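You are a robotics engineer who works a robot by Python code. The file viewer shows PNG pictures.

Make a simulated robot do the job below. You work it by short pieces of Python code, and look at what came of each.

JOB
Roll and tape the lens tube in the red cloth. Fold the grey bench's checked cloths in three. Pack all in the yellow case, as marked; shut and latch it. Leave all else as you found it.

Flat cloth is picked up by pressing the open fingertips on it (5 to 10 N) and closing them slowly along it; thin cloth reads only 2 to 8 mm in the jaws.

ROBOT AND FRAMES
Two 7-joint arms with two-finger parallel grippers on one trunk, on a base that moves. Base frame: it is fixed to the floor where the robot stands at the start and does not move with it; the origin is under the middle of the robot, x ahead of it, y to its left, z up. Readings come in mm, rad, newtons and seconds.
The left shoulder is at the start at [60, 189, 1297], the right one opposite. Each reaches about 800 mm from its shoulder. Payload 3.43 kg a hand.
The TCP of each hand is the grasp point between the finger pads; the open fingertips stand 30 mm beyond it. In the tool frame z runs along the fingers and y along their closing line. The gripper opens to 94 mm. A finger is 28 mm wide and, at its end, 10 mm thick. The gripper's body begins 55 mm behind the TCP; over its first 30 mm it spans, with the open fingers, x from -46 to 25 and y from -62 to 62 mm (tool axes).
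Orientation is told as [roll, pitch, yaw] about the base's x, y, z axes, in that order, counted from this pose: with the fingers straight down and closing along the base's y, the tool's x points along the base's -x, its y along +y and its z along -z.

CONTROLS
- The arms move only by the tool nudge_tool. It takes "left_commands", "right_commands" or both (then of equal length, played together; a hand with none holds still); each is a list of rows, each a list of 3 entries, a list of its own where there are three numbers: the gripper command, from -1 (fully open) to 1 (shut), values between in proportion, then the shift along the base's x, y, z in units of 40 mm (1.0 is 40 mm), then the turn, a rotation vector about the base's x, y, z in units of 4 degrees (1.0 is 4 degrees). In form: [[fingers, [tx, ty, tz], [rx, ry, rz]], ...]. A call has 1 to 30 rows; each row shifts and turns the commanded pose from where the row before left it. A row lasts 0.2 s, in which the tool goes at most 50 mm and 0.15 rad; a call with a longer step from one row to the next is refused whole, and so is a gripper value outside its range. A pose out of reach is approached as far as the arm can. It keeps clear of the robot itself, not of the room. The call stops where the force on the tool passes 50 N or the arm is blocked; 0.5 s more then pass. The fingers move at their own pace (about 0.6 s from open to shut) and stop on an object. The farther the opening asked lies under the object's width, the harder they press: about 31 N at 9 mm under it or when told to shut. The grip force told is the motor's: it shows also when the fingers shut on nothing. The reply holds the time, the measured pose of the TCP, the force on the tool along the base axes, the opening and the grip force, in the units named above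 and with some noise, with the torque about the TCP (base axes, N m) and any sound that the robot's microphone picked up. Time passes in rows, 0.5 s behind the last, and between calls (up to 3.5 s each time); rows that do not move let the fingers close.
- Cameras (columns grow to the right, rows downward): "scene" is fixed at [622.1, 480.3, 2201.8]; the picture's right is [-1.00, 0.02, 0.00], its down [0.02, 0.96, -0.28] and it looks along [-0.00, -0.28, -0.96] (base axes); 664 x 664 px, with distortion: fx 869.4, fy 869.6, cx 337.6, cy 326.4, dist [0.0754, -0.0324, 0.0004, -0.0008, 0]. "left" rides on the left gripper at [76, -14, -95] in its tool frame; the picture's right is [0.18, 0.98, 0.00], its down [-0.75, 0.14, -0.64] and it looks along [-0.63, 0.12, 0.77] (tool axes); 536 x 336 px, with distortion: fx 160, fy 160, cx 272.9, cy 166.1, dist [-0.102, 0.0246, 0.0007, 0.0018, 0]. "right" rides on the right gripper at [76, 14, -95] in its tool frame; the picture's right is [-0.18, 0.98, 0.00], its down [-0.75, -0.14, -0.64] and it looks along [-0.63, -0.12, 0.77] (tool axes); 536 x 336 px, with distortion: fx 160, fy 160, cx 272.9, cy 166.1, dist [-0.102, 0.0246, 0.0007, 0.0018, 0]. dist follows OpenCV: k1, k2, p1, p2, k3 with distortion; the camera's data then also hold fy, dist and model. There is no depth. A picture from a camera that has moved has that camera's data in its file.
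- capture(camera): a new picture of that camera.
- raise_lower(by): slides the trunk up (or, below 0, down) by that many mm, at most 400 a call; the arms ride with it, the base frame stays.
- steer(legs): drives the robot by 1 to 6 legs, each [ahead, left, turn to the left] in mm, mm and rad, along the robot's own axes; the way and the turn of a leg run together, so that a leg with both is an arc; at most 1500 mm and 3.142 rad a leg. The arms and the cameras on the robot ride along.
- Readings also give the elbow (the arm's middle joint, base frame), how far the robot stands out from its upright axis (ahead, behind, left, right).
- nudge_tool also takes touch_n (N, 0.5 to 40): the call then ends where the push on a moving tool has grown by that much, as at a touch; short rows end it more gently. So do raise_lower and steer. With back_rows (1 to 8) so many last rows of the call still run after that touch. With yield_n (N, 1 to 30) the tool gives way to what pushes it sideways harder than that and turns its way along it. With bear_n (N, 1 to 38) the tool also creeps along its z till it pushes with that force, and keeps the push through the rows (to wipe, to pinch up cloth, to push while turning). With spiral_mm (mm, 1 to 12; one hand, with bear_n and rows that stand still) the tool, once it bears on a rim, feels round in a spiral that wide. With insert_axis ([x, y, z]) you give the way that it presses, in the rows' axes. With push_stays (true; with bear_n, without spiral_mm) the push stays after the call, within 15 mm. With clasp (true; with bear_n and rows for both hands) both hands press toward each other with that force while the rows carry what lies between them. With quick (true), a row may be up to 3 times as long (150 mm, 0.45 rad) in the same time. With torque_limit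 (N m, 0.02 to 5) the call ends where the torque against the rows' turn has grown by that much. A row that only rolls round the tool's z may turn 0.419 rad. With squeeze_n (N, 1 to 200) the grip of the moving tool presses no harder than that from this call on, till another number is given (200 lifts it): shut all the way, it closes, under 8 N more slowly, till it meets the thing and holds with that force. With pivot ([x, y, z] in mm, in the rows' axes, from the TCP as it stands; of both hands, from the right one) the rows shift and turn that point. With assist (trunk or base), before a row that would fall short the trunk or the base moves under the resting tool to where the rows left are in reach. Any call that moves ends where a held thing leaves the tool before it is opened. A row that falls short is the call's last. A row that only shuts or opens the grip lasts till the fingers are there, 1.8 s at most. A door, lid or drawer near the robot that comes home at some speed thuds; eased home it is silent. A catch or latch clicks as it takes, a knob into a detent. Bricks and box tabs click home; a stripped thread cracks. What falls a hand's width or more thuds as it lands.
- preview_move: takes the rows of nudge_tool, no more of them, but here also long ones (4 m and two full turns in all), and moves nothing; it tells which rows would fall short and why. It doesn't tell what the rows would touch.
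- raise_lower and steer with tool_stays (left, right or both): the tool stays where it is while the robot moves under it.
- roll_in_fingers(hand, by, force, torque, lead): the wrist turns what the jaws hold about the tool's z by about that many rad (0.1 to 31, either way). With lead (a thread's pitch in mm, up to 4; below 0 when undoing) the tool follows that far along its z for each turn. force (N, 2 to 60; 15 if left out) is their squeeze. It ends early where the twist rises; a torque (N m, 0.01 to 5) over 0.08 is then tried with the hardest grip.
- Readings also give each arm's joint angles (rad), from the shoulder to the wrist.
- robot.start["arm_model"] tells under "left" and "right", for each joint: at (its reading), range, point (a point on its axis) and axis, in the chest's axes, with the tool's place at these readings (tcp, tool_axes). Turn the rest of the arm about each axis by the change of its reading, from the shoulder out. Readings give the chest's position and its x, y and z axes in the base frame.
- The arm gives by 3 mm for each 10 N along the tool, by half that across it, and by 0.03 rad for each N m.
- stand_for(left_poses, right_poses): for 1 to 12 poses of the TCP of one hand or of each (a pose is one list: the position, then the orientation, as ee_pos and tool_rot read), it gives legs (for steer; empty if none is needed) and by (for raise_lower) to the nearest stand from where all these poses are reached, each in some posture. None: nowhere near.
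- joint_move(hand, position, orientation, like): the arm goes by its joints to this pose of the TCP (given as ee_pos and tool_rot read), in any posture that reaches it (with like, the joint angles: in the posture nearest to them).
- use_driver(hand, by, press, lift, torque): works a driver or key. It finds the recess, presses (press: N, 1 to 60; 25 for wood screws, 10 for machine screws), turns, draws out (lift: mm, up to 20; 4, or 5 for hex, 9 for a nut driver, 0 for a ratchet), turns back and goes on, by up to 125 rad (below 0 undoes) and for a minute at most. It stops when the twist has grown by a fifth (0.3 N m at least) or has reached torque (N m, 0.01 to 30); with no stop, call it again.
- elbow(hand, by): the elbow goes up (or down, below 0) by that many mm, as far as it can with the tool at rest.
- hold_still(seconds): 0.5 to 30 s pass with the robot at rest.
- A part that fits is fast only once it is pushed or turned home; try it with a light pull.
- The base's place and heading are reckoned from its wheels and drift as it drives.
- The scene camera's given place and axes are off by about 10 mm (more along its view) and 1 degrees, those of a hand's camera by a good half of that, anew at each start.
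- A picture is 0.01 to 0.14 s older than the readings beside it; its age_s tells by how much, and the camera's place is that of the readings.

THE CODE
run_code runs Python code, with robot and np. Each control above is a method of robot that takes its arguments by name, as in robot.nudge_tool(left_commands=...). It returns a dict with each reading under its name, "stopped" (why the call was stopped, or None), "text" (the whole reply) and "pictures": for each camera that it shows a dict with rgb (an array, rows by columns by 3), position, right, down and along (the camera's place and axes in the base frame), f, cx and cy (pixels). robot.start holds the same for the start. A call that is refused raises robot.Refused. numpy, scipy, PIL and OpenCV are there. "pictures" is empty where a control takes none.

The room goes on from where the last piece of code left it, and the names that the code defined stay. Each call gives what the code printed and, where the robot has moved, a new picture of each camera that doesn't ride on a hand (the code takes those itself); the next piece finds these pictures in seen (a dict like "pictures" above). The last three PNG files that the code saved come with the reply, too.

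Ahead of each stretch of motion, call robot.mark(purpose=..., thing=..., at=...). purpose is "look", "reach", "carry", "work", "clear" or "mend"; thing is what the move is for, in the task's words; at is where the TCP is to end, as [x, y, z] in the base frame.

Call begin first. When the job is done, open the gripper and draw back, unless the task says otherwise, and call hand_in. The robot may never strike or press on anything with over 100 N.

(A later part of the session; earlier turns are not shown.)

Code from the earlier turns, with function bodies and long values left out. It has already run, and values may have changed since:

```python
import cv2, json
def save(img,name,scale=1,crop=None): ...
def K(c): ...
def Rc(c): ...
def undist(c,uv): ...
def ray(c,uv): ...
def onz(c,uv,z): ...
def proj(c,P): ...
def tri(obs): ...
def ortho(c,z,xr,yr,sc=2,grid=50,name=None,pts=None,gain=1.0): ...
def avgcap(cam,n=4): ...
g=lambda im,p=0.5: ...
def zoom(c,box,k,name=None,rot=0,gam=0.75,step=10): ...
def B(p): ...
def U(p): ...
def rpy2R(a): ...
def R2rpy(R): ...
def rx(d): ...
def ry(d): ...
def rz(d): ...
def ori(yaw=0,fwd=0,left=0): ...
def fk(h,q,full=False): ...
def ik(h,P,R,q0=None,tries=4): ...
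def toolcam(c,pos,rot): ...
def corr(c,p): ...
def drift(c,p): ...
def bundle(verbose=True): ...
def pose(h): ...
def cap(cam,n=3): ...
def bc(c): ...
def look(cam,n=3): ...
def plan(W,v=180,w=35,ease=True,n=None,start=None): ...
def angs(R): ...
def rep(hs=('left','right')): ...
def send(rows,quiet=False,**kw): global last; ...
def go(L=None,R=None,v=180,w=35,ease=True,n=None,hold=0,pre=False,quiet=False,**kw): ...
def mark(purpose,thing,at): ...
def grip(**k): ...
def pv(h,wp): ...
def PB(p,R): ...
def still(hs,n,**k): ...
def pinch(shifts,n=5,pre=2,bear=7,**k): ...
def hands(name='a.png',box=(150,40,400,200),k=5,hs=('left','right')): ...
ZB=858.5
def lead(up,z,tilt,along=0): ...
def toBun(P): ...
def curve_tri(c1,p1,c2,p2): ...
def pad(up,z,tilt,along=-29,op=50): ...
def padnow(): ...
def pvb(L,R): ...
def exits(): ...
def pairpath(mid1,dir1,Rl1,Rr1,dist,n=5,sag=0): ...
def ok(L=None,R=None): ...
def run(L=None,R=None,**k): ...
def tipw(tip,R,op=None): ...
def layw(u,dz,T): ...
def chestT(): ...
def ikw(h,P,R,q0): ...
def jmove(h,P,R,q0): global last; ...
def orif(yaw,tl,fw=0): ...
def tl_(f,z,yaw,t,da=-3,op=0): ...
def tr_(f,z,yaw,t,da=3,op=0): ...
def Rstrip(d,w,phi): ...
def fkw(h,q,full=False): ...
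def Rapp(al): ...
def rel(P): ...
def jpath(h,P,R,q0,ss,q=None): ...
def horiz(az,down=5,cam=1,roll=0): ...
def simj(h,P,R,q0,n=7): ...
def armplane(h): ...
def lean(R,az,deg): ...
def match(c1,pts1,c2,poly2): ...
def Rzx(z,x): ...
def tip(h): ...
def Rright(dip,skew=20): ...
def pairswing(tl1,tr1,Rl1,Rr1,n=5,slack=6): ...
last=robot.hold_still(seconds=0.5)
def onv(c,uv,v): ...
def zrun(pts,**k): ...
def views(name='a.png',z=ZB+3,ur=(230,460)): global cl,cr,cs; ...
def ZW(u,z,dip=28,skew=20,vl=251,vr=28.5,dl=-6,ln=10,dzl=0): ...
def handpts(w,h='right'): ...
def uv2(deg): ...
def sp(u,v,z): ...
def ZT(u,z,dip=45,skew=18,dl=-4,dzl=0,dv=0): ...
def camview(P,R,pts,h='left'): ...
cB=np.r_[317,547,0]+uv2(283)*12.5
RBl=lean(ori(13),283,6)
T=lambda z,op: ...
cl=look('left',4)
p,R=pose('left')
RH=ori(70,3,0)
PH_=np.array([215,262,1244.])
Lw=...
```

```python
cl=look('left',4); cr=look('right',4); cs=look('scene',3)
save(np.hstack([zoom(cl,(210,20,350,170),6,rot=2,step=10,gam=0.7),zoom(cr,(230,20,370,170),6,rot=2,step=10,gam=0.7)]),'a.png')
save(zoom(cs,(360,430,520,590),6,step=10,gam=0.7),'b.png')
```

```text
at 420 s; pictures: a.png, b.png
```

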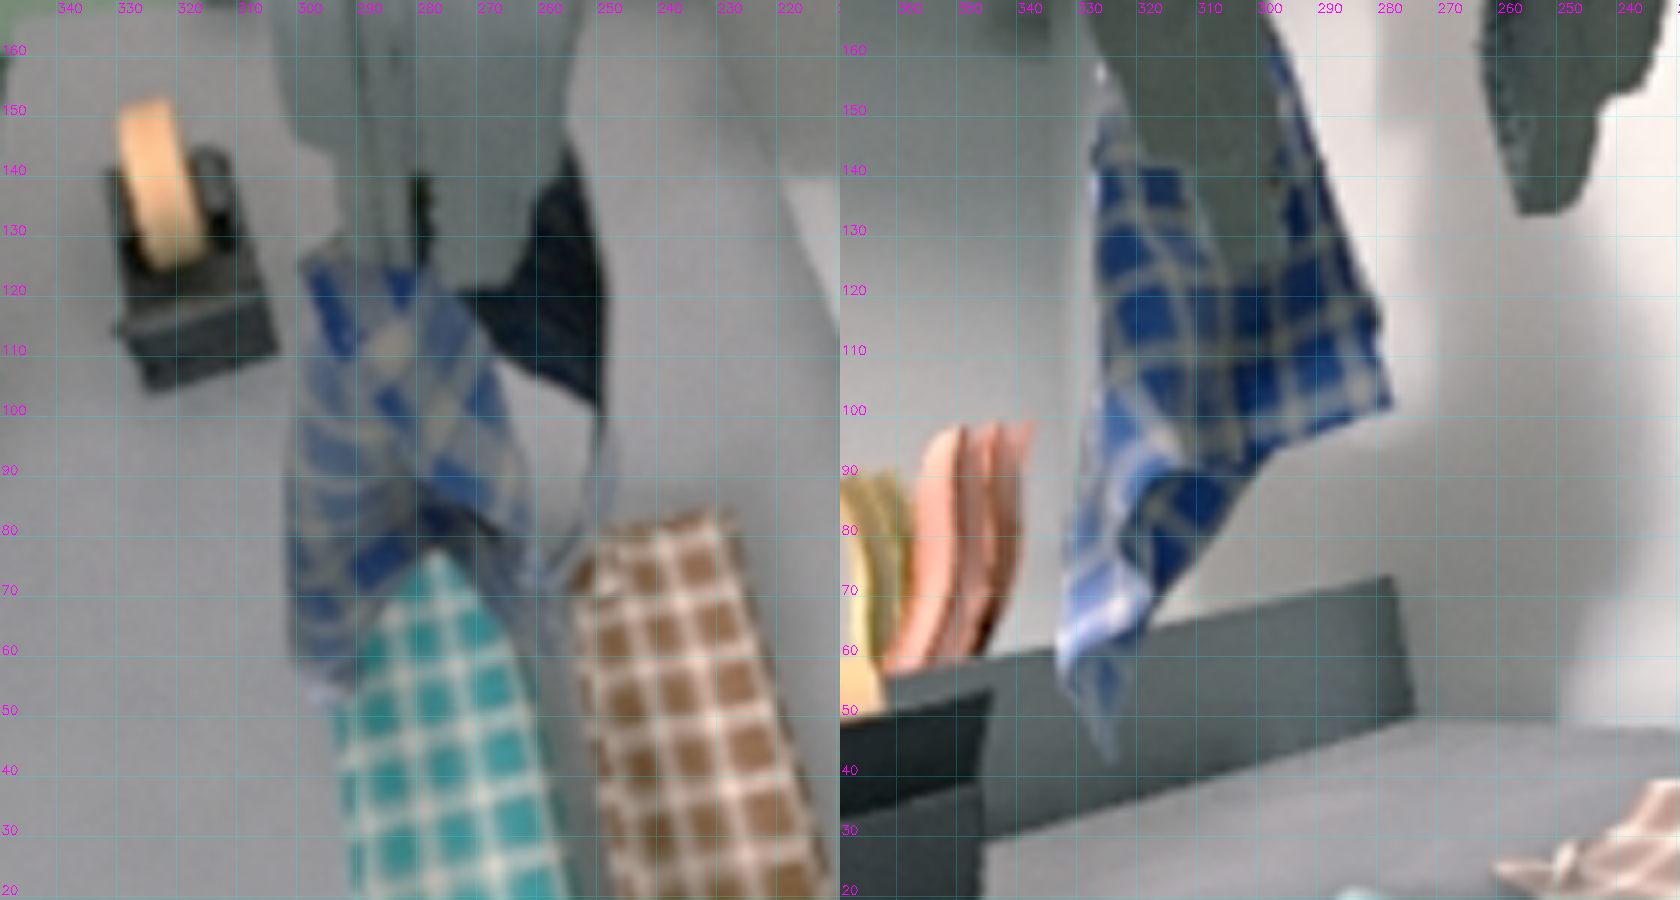

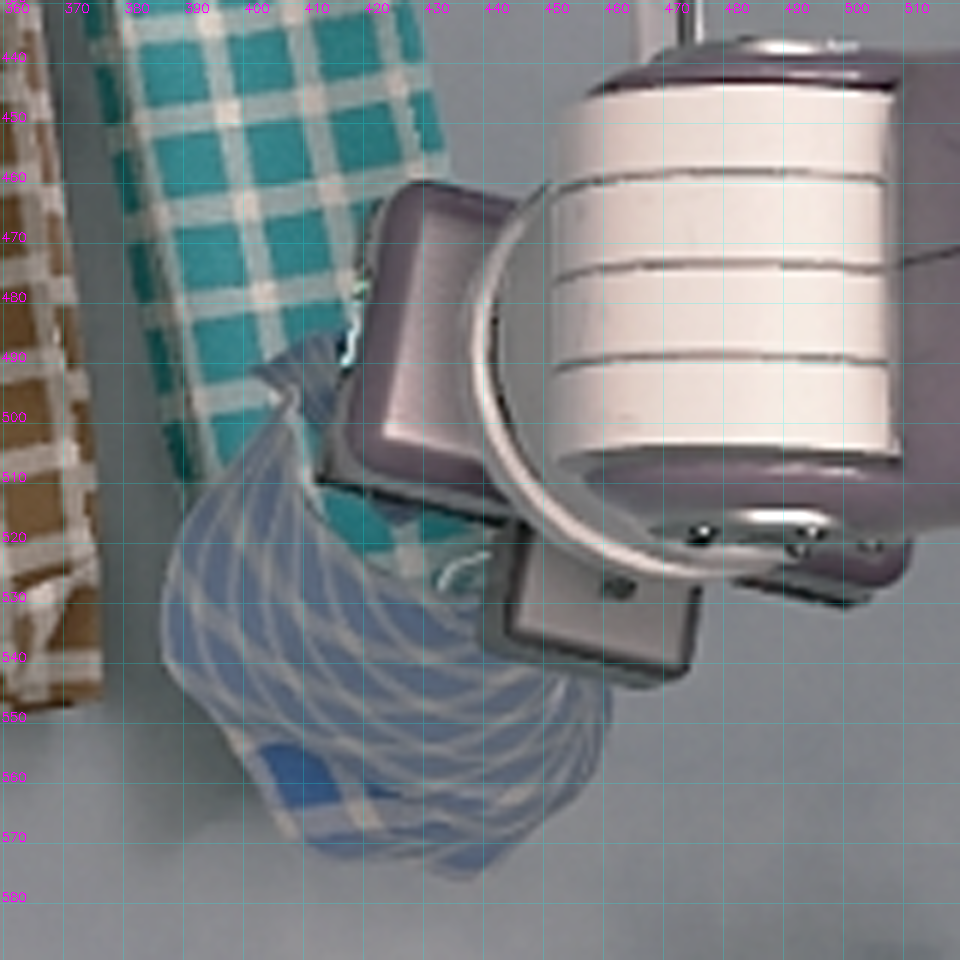

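```python
cl=look('left',8); cr=look('right',8); cs=look('scene',5)
A_=tip('left'); print(A_)
def show(n,o): 
    P,r=tri(o); print(n,P,r,'dist',np.linalg.norm(P-A_).round(),'L',proj(cl,np.array([P]))[0].round(),'S',proj(cs,np.array([P]))[0].round(),'R',proj(cr,np.array([P]))[0].round())
for s_ in [(401,491),(404,496),(387,538),(409,570),(437,576)]:
    for r_ in [(277,102),(324,42),(333,60),(318,70),(279,115)]:
        P,r=tri([(cs,s_),(cr,r_)])
        if r[0]<5: show((s_,r_),[(cs,s_),(cr,r_)])
for l_ in [(257,58),(293,50),(299,126),(250,102),(278,85)]:
    for r_ in [(277,102),(324,42),(333,60),(318,70),(279,115)]:
        P,r=tri([(cl,l_),(cr,r_)])
        if r[0]<5: show((l_,r_),[(cl,l_),(cr,r_)])
save(np.hstack([zoom(cl,(235,40,315,160),10,rot=2,step=10,gam=0.45),zoom(cr,(265,35,345,185),8,rot=2,step=10,gam=0.5)]),'a.png')
```

```text
[ 215.54753593  262.32242254 1211.83306503]
((401, 491), (277, 102)) [256.2 216.5 999.5] [2.6, 2.6] dist 221.0 L [254.  59.] S [399. 490.] R [279. 102.]
((401, 491), (279, 115)) [ 257.8  218.7 1021.8] [2.5, 2.5] dist 200.0 L [251.  62.] S [399. 490.] R [280. 115.]
((437, 576), (324, 42)) [211.1 335.5 914.9] [3.7, 3.7] dist 306.0 L [285. 103.] S [440. 576.] R [322.  42.]
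((437, 576), (318, 70)) [220.4 334.4 961.8] [1.3, 1.3] dist 260.0 L [281. 110.] S [436. 576.] R [319.  70.]
((257, 58), (277, 102)) [253.3 214.2 998.7] [4.0, 4.0] dist 222.0 L [255.  57.] S [401. 488.] R [279. 101.]
((293, 50), (324, 42)) [179.9 218.6 931.1] [1.4, 1.4] dist 286.0 L [294.  50.] S [449. 490.] R [323.  42.]
((293, 50), (318, 70)) [185.  215.3 962.8] [2.3, 2.3] dist 255.0 L [292.  50.] S [447. 486.] R [320.  70.]
at 420 s; pictures: a.png
```

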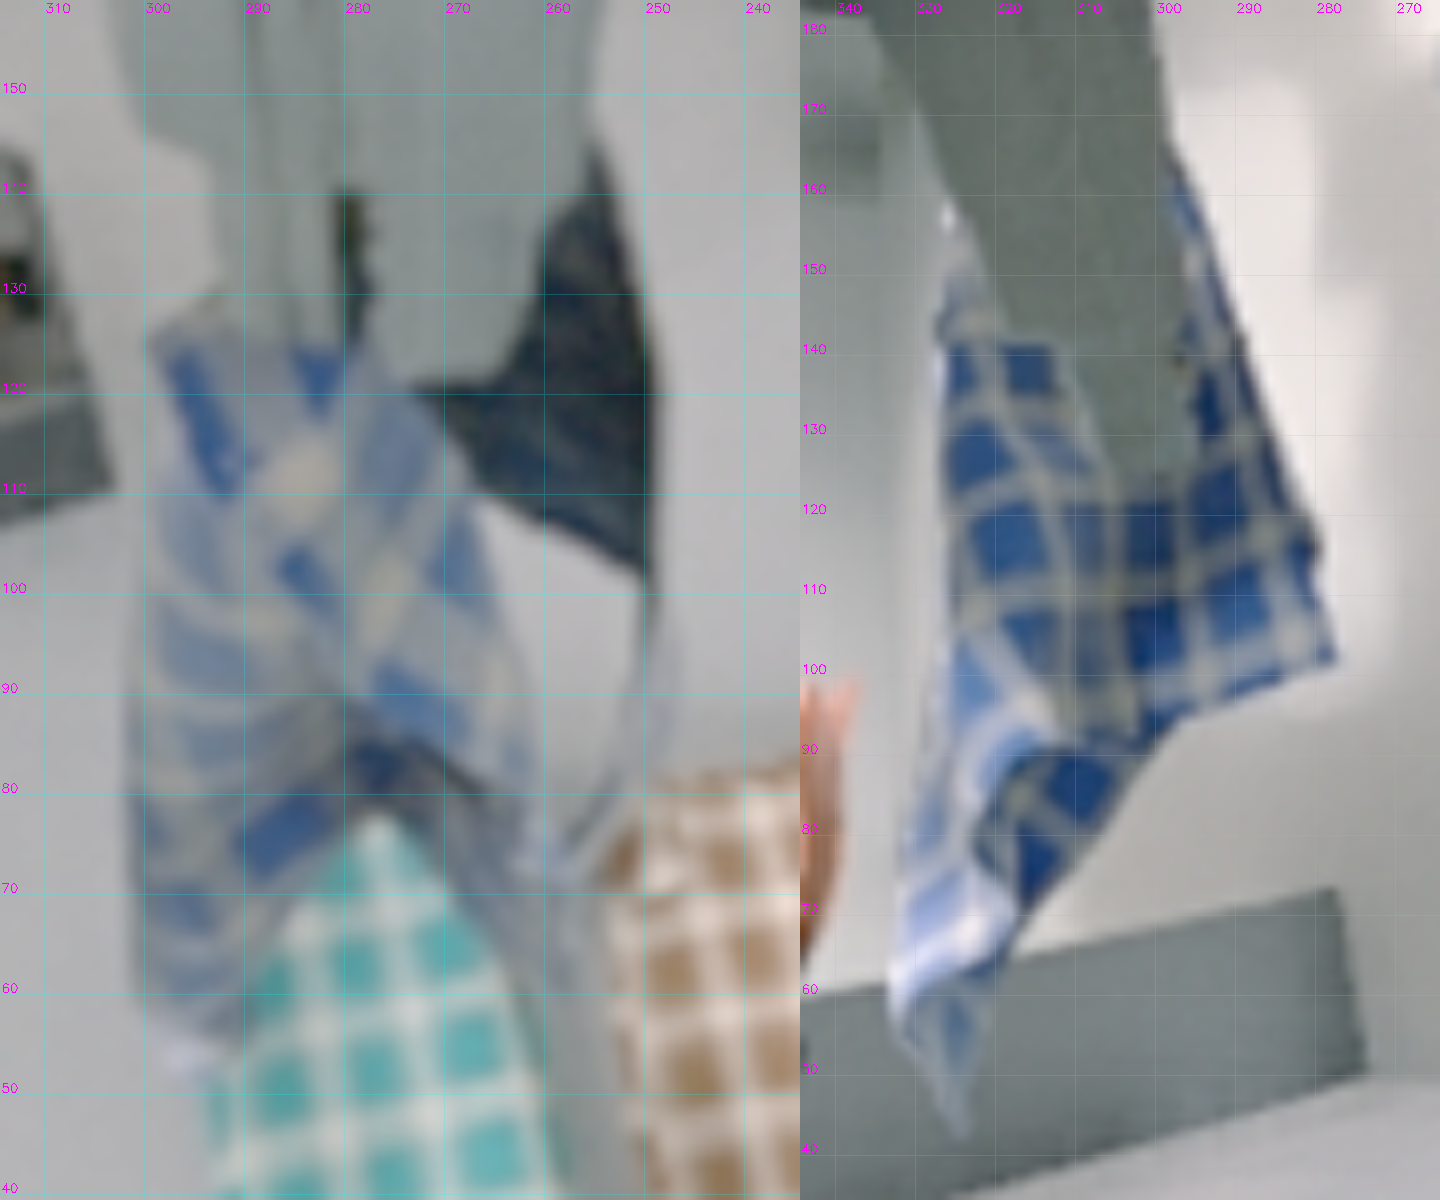

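```python
p,R=pose('left')
R2=ori(-22,3,0)
mark('carry','blue cloth, turn its second corner to the right hand',(228,255,1246))
run(L=[((228,255,1246),R2,0)],v=100,w=40,hold=3)
```

```text
left p [ 228.   254.3 1245.9] yaw/fwd/left [-21.6   3.1  -0.4] F [1.  0.5 0.4] open 2.0 grip 30.5
t 423.7 stopped: None [] [('left_mean force', [0.99, 0.62, 0.33]), ('right_mean force', [-0.33, -0.39, 0.96]), ("left joints allow a turn about the tool's z of", [2.793, -3.142])]
at 424 s; pictures: scene
```

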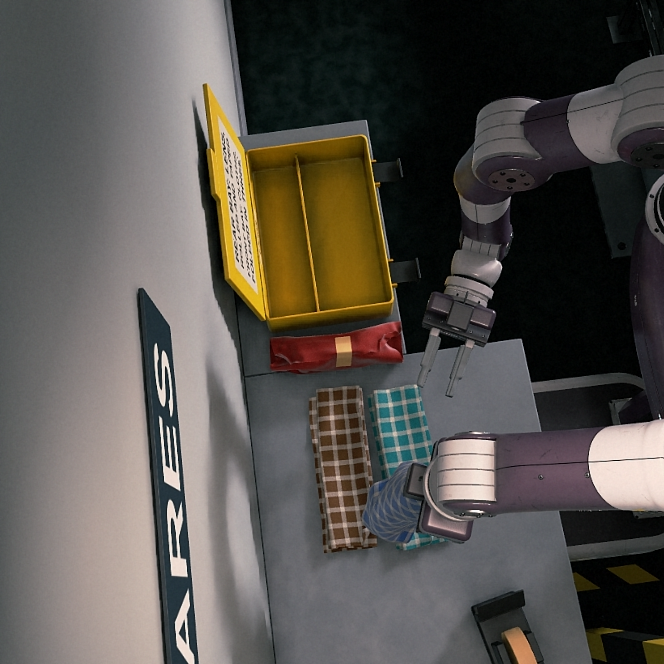

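```python
cl=look('left',6); cr=look('right',6); cs=look('scene',3)
save(np.hstack([zoom(cl,(225,35,325,160),8,rot=2,step=10,gam=0.5),zoom(cr,(265,35,365,160),8,rot=2,step=10,gam=0.5)]),'a.png')
save(zoom(cs,(360,420,520,580),6,step=10,gam=0.7),'b.png')
```

```text
at 427 s; pictures: a.png, b.png
```

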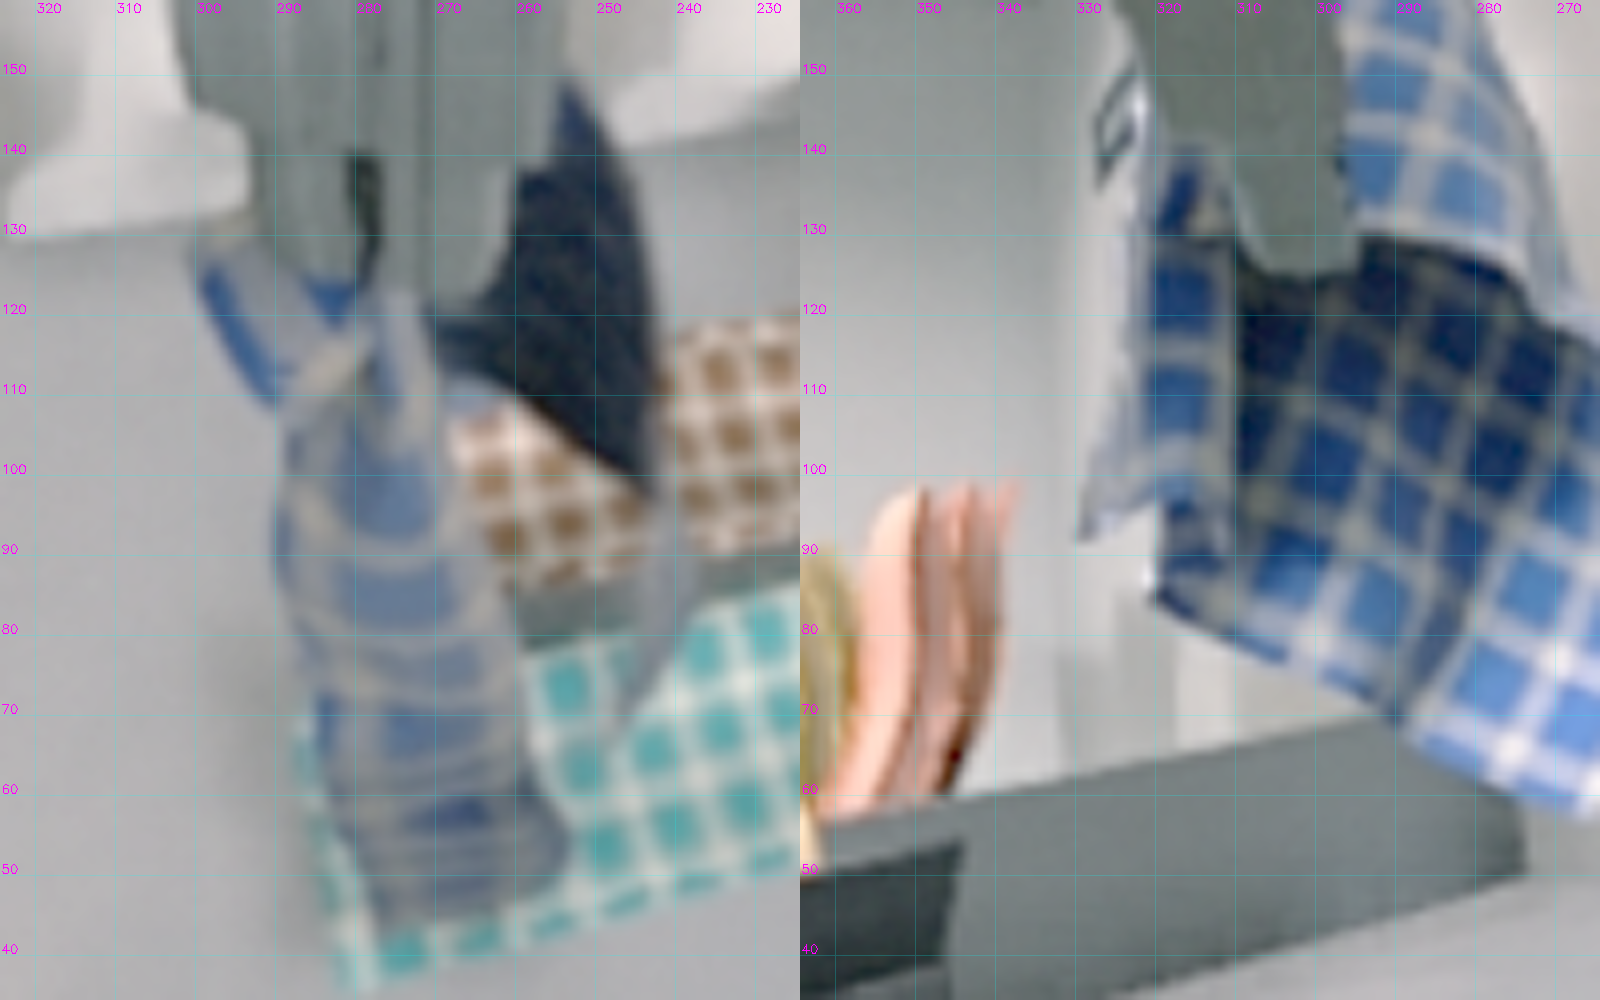

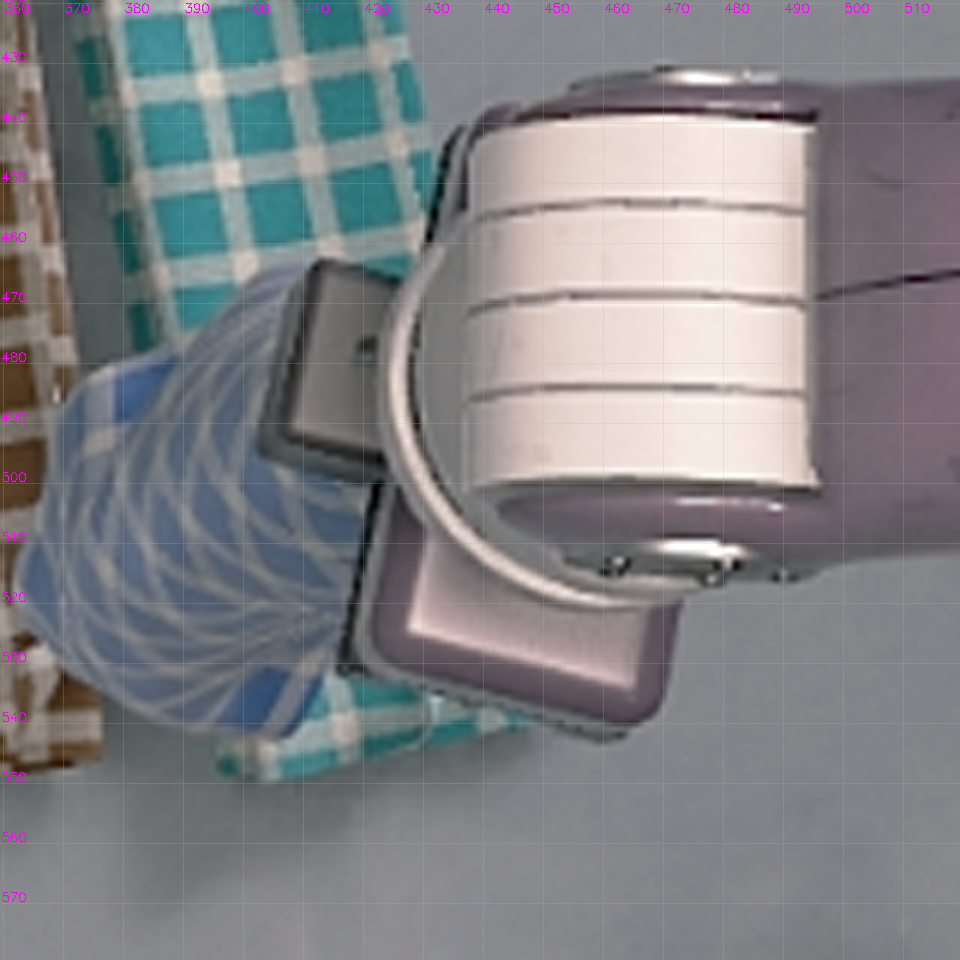

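```python
cl=look('left',10); cr=look('right',10); A_=tip('left')
def epi(img,c2,c1,uv,box,k,zs,col):
    x0,y0,x1,y1=box
    for z in zs:
        w=proj(c2,np.array([onz(c1,uv,z)]))[0]; X=int(img.shape[1]-1-(w[0]-x0+0.5)*k); Y=int(img.shape[0]-1-(w[1]-y0+0.5)*k)
        cv2.circle(img,(X,Y),3,col,-1)
        if z%40==0: cv2.putText(img,str(z),(X+4,Y),0,0.45,col,1)
box=(280,65,345,165); im=zoom(cr,box,11,rot=2,step=10,gam=0.5)
for uv,col in [((248,66),(255,0,0)),((253,52),(0,255,0)),((277,43),(255,255,0))]:
    epi(im,cr,cl,uv,box,11,range(960,1101,10),col)
save(np.hstack([zoom(cl,(230,30,300,130),11,rot=2,step=10,gam=0.6),im]),'a.png')
```

```text
at 427 s; pictures: a.png
```

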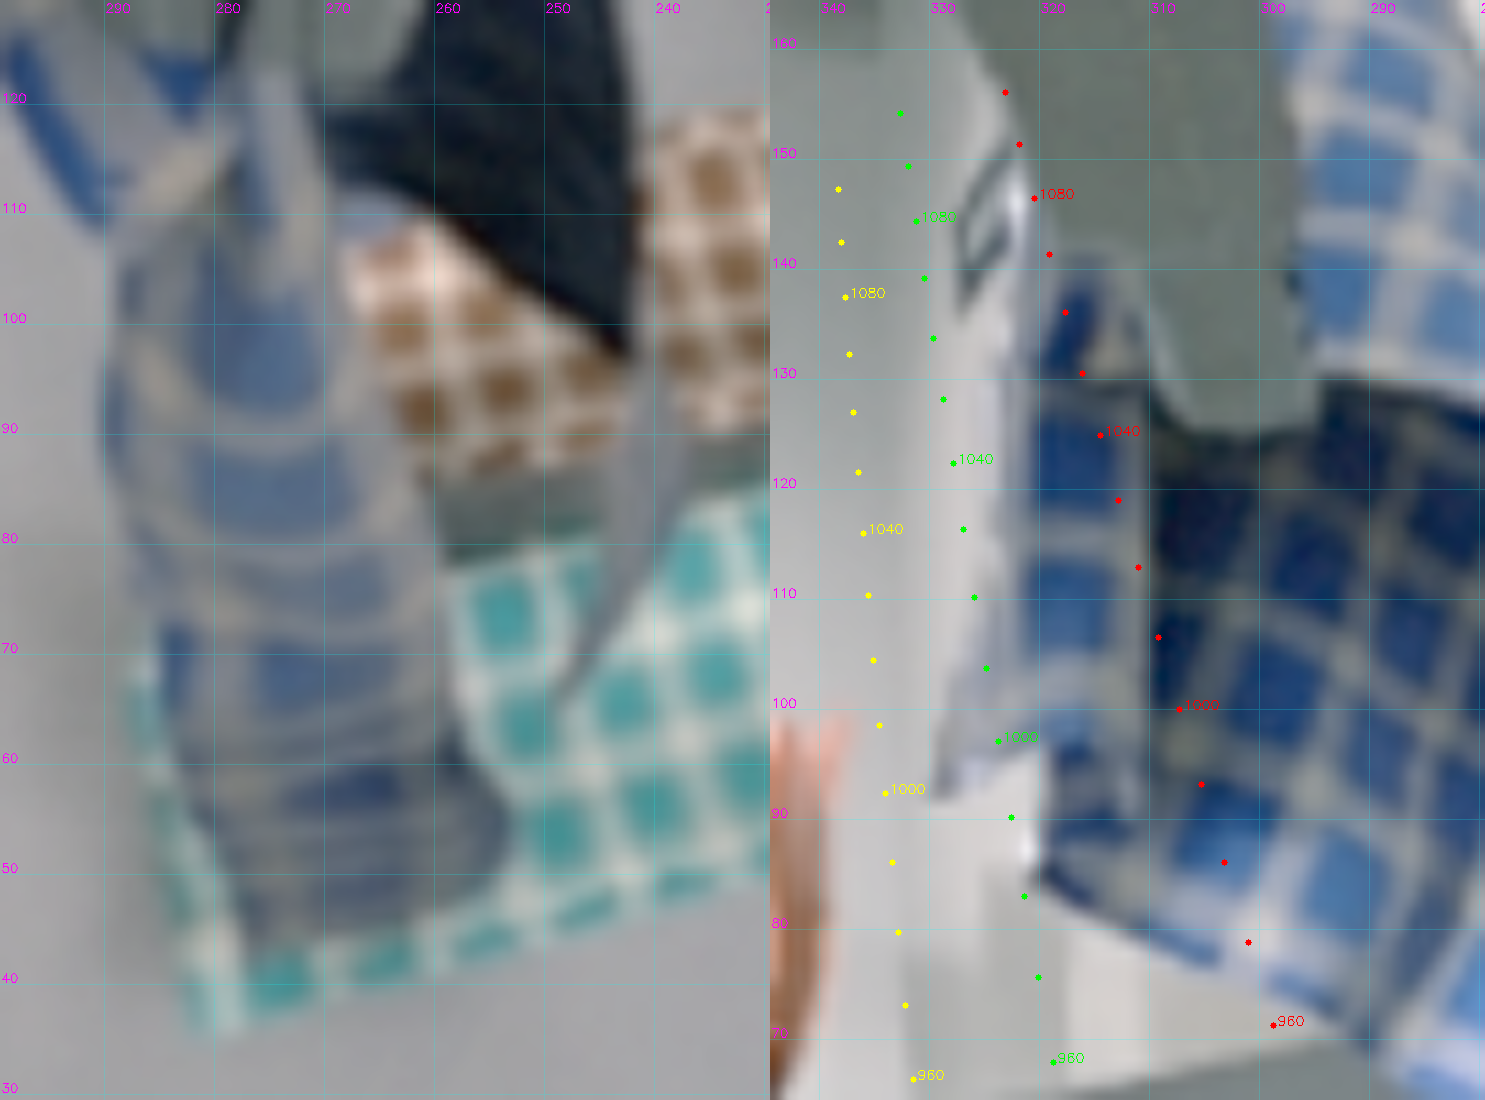

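```python
cl=look('left',4); cr=look('right',4); cs=look('scene',3)
rep()
save(np.hstack([zoom(cl,(220,10,320,130),8,rot=2,step=10,gam=0.7),zoom(cr,(270,50,370,170),8,rot=2,step=10,gam=0.7)]),'a.png')
save(np.hstack([zoom(cl,(100,0,440,336),2,rot=2,step=50,gam=0.7),zoom(cr,(140,0,536,336),2,rot=2,step=50,gam=0.7)]),'b.png')
save(zoom(cs,(250,150,600,500),3,step=50,gam=0.8),'c.png')
```

```text
left p [ 228.   254.3 1245.9] yaw/fwd/left [-21.6   3.1  -0.4] F [1.  0.5 0.4] open 2.0 grip 30.5
right p [ 174.8   59.3 1020.5] yaw/fwd/left [84.5 27.4 78.5] F [-0.3 -0.3  0.9] open 32.2 grip 0.0
t 423.7 stopped: None [] [('left_mean force', [0.99, 0.62, 0.33]), ('right_mean force', [-0.33, -0.39, 0.96]), ("left joints allow a turn about the tool's z of", [2.793, -3.142])]
at 427 s; pictures: a.png, b.png, c.png
```

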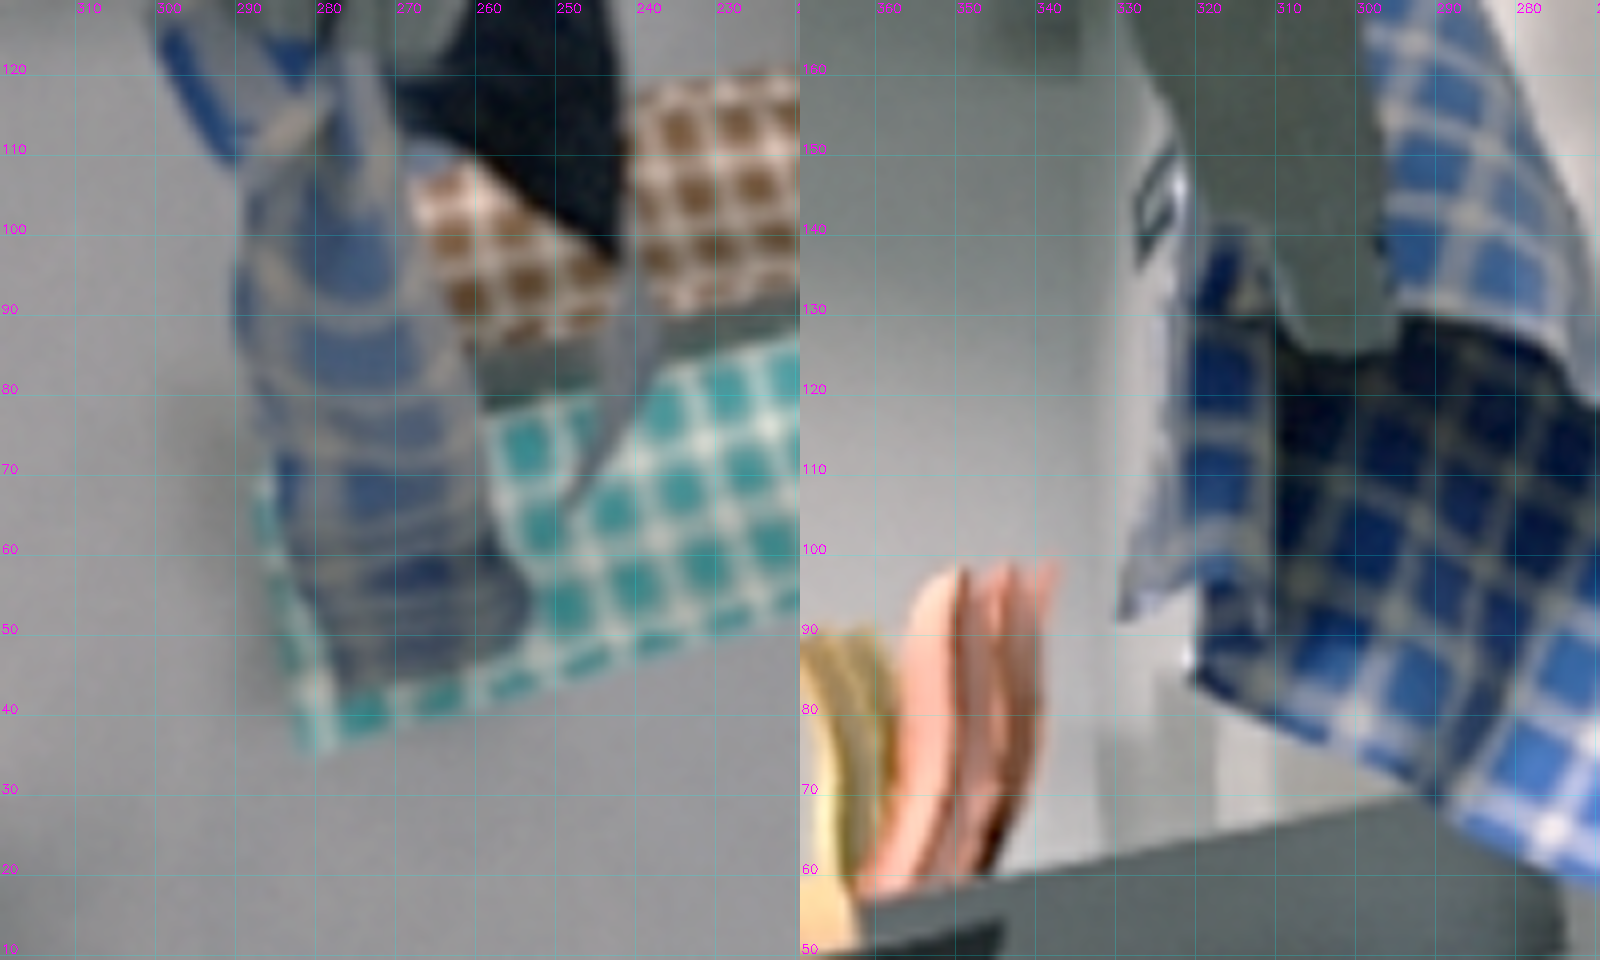

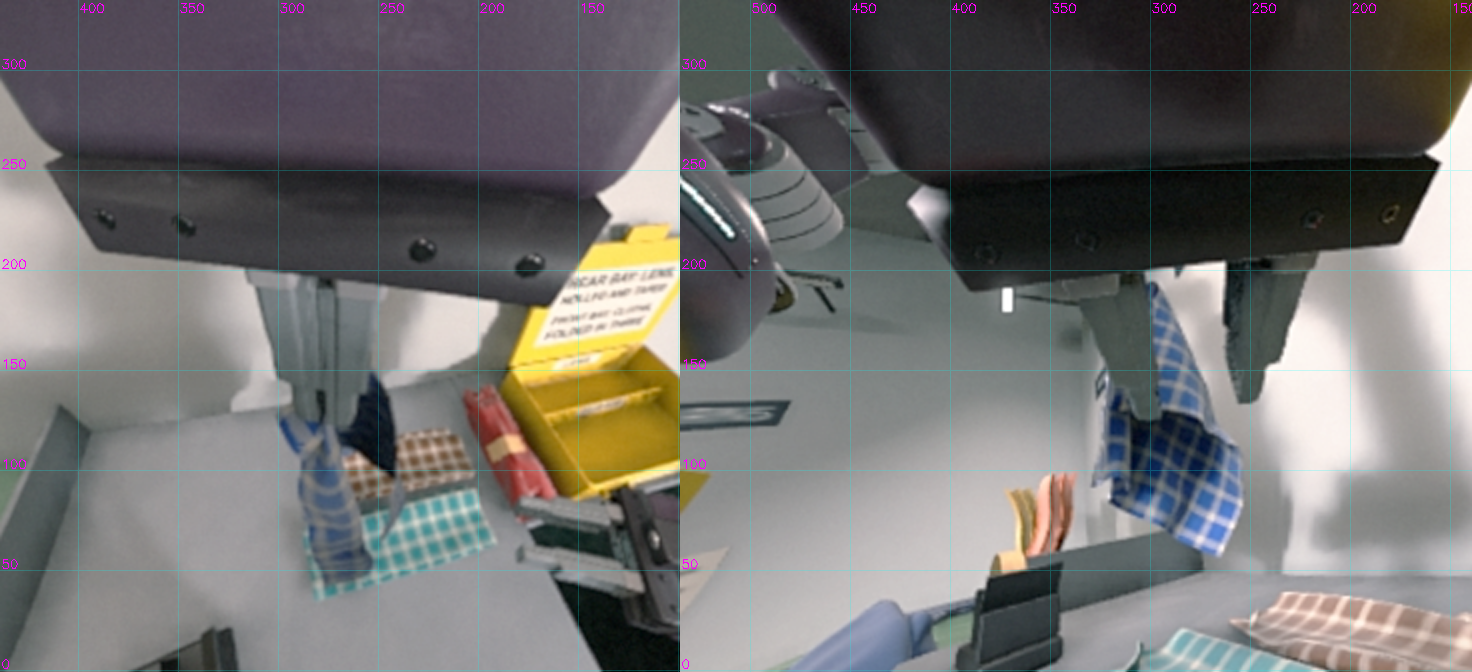

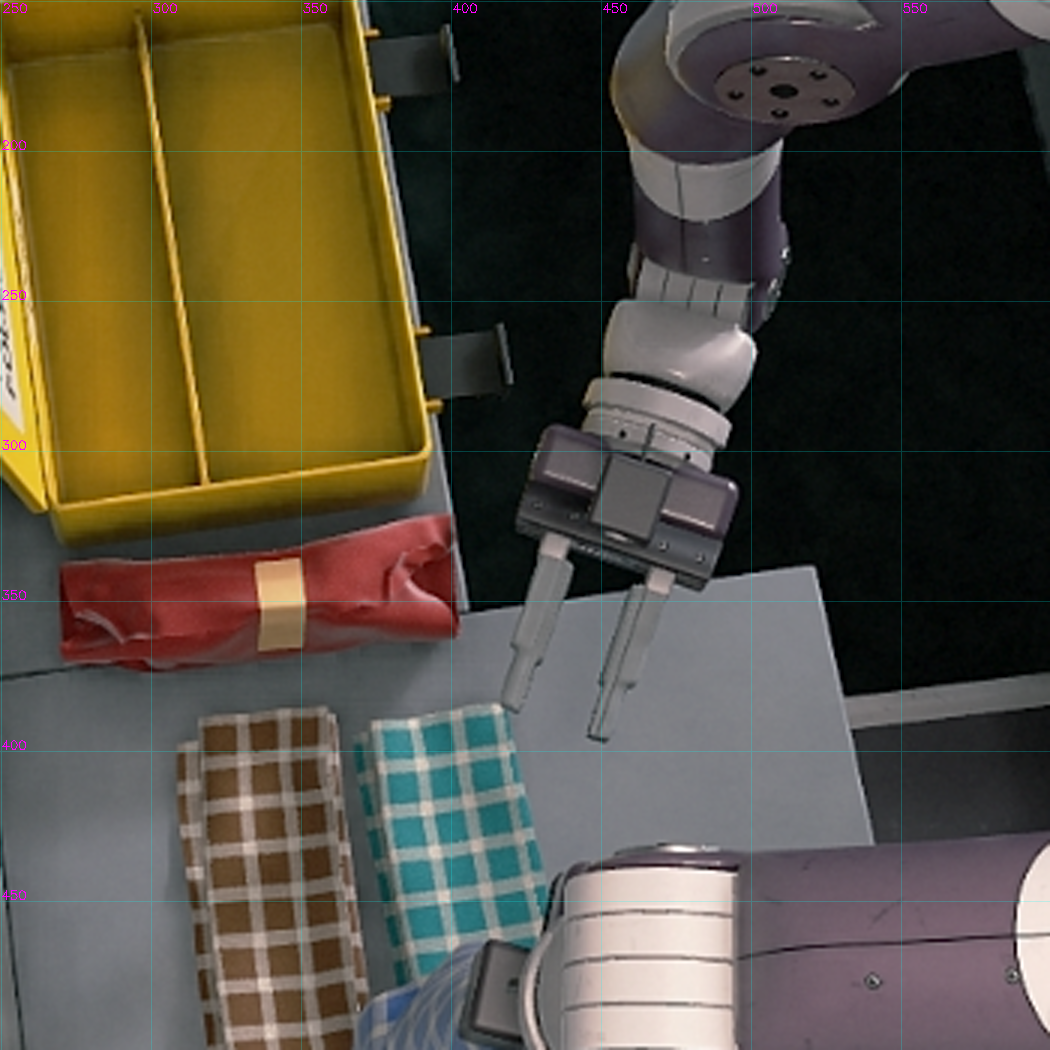

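```python
poly=[(288,80),(284,62),(279,48),(277,43),(270,44.5),(262,46.5),(255,50),(253,55),(256,62),(258,76),(263,95)]
P=match(cr,[(329.5,92),(320.5,97),(321,85),(312,89),(311,110),(311,128),(316,131),(323,120),(300,75)],cl,poly)
print(tip('left'), np.linalg.norm(P-tip('left'),axis=1).round())
print(tri([(cl,(248,66)),(cr,(316,131))]))
imL=zoom(cl,(220,10,320,130),8,rot=2,step=10,gam=0.7)
for uv,col in [((329.5,92),(255,0,0)),((321,85),(0,255,0)),((312,89),(255,255,0)),((316,131),(255,0,255))]:
    epi(imL,cl,cr,uv,(220,10,320,130),8,range(960,1100,5),col)
imR=zoom(cr,(270,50,370,170),8,rot=2,step=10,gam=0.55)
for uv,col in [((277,43),(255,0,0)),((254,51),(0,255,0)),((248,66),(255,0,255))]:
    epi(imR,cr,cl,uv,(270,50,370,170),8,range(960,1100,5),col)
save(np.hstack([imL,imR]),'a.png')
```

```text
(329.5, 92) [262.  47.] (array([179.4, 242.3, 995.7]), [0.0, 0.0])
(320.5, 97) [283.  59.] (array([ 203.2,  275.9, 1006.7]), [0.0, 0.0])
(321, 85) [282.  56.] (array([201.1, 275.3, 986.6]), [0.0, 0.0])
(312, 89) [256.  61.] (array([201.1, 225.2, 987. ]), [0.0, 0.0])
(311, 110) [286.  73.] (array([ 223.3,  278.4, 1029.4]), [0.1, 0.1])
(311, 128) [258.  73.] (array([ 209.5,  231.7, 1050. ]), [0.1, 0.1])
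(316, 131) [287.  74.] (array([ 215.5,  276.9, 1071.1]), [0.1, 0.1])
(323, 120) [284.  61.] (array([ 200.3,  275.5, 1048.7]), [0.0, 0.0])
(300, 75) [257.  68.] (array([216.8, 222.3, 965.1]), [0.1, 0.1])
[ 229.61237141  254.16582065 1215.94348684] [226. 212. 232. 233. 188. 169. 147. 171. 253.]
(array([ 196.9,  219.2, 1050.9]), [0.1, 0.1])
at 427 s; pictures: a.png
```

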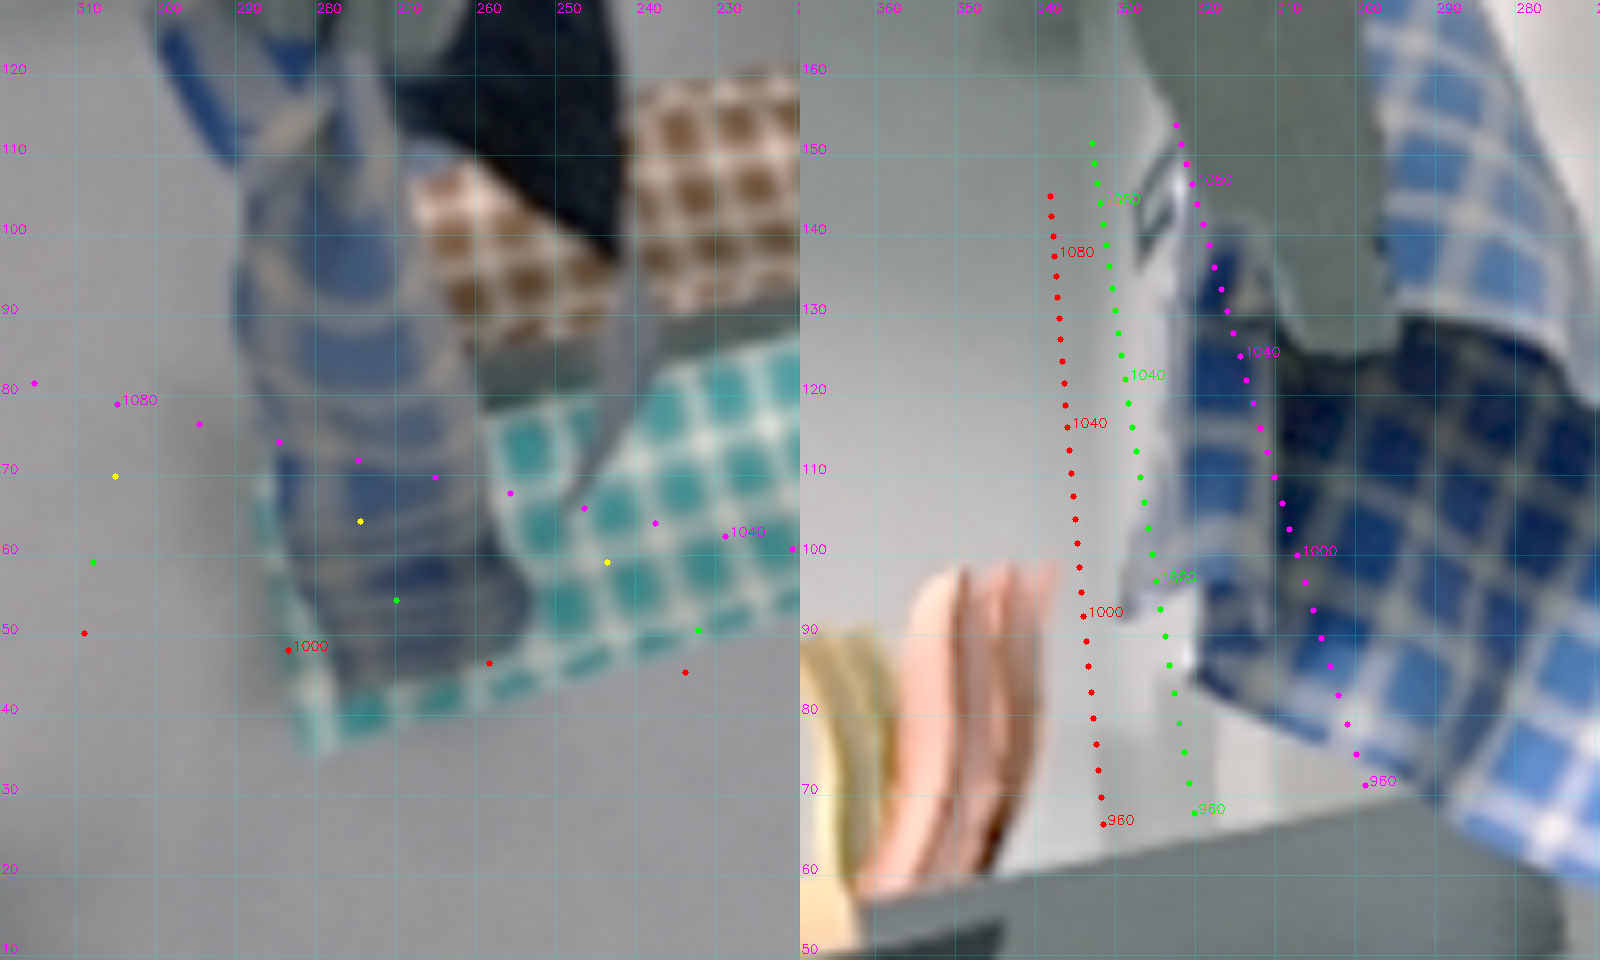

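```python
cr=look('right',8); cl=look('left',6)
def sharp(c,box,k,gam=0.6,rot=2,amt=1.2):
    x0,y0,x1,y1=box
    im=c['rgb'][y0:y1,x0:x1].astype(np.float32)
    im=cv2.resize(im,None,fx=k,fy=k,interpolation=cv2.INTER_LANCZOS4)
    bl=cv2.GaussianBlur(im,(0,0),k*1.0); im=np.clip(im+amt*(im-bl),0,255)
    im=(255*(im/255)**gam).astype(np.uint8)
    return np.rot90(im,2).copy() if rot==2 else im
save(np.hstack([sharp(cr,(290,65,340,145),12,0.55),sharp(cl,(235,30,300,110),12,0.8)]),'a.png')
```

```text
at 427 s; pictures: a.png
```

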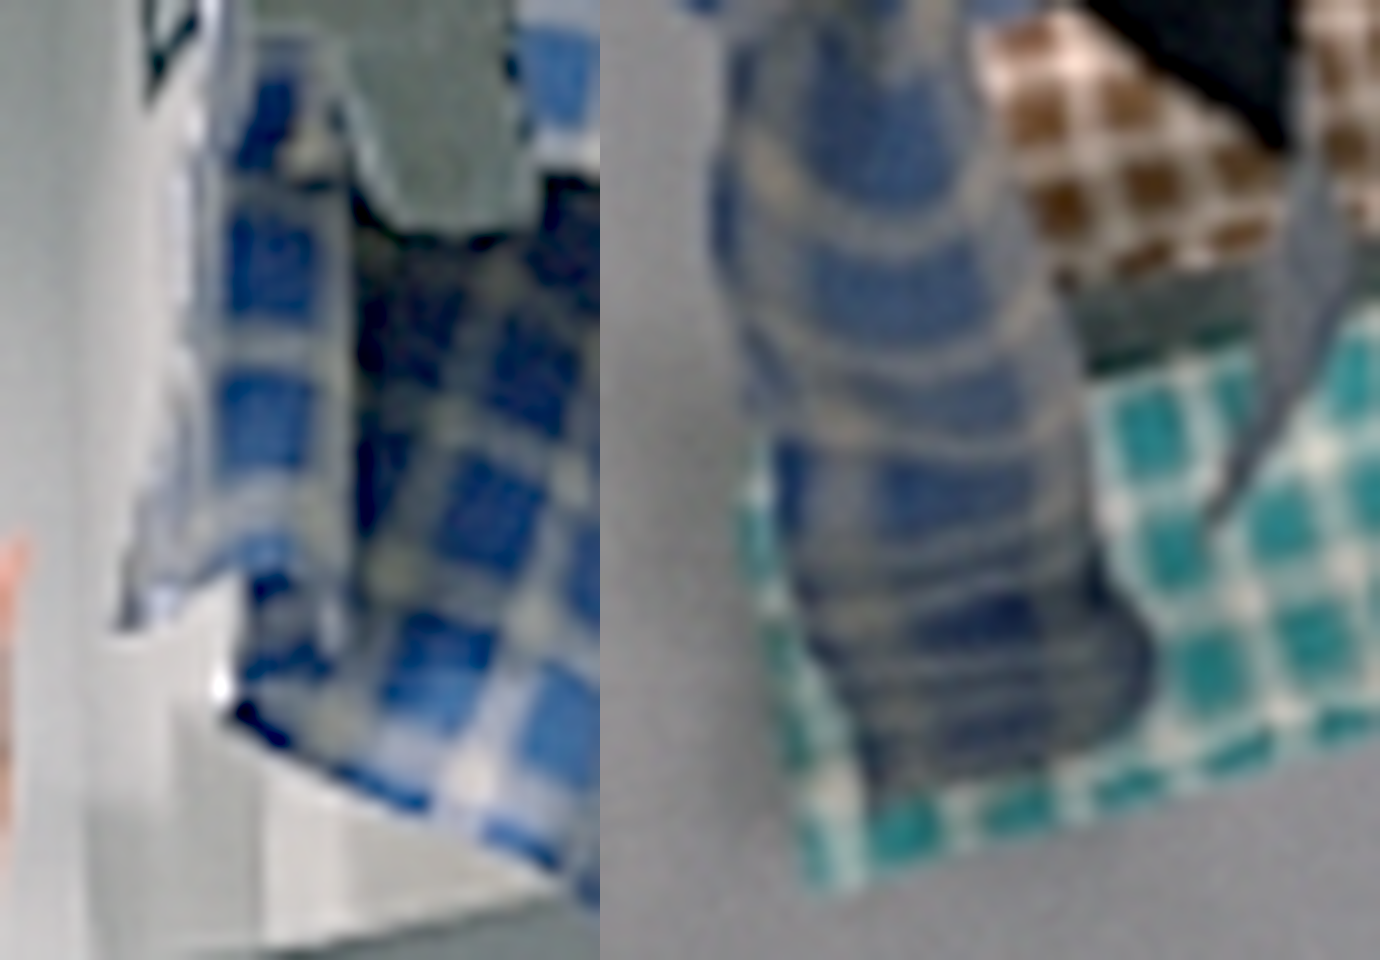

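```python
save(np.hstack([sharp(cr,(250,45,345,205),6,0.6),sharp(cl,(225,30,315,190),6,0.55)]),'a.png')
save(sharp(cl,(235,85,310,155),14,0.5),'b.png')
print(proj(cr,np.array([tip('left')])), proj(cl,np.array([tip('left')])))
print(U(np.array(cl['position'])),U(np.array(cr['position'])))
```

```text
[[310.10260023 192.92911508]] [[274.39976714 137.20885662]]
[-151.68287229  170.25682059 1334.55119679] [-221.72108392 -115.83101271  964.57495103]
at 427 s; pictures: a.png, b.png
```

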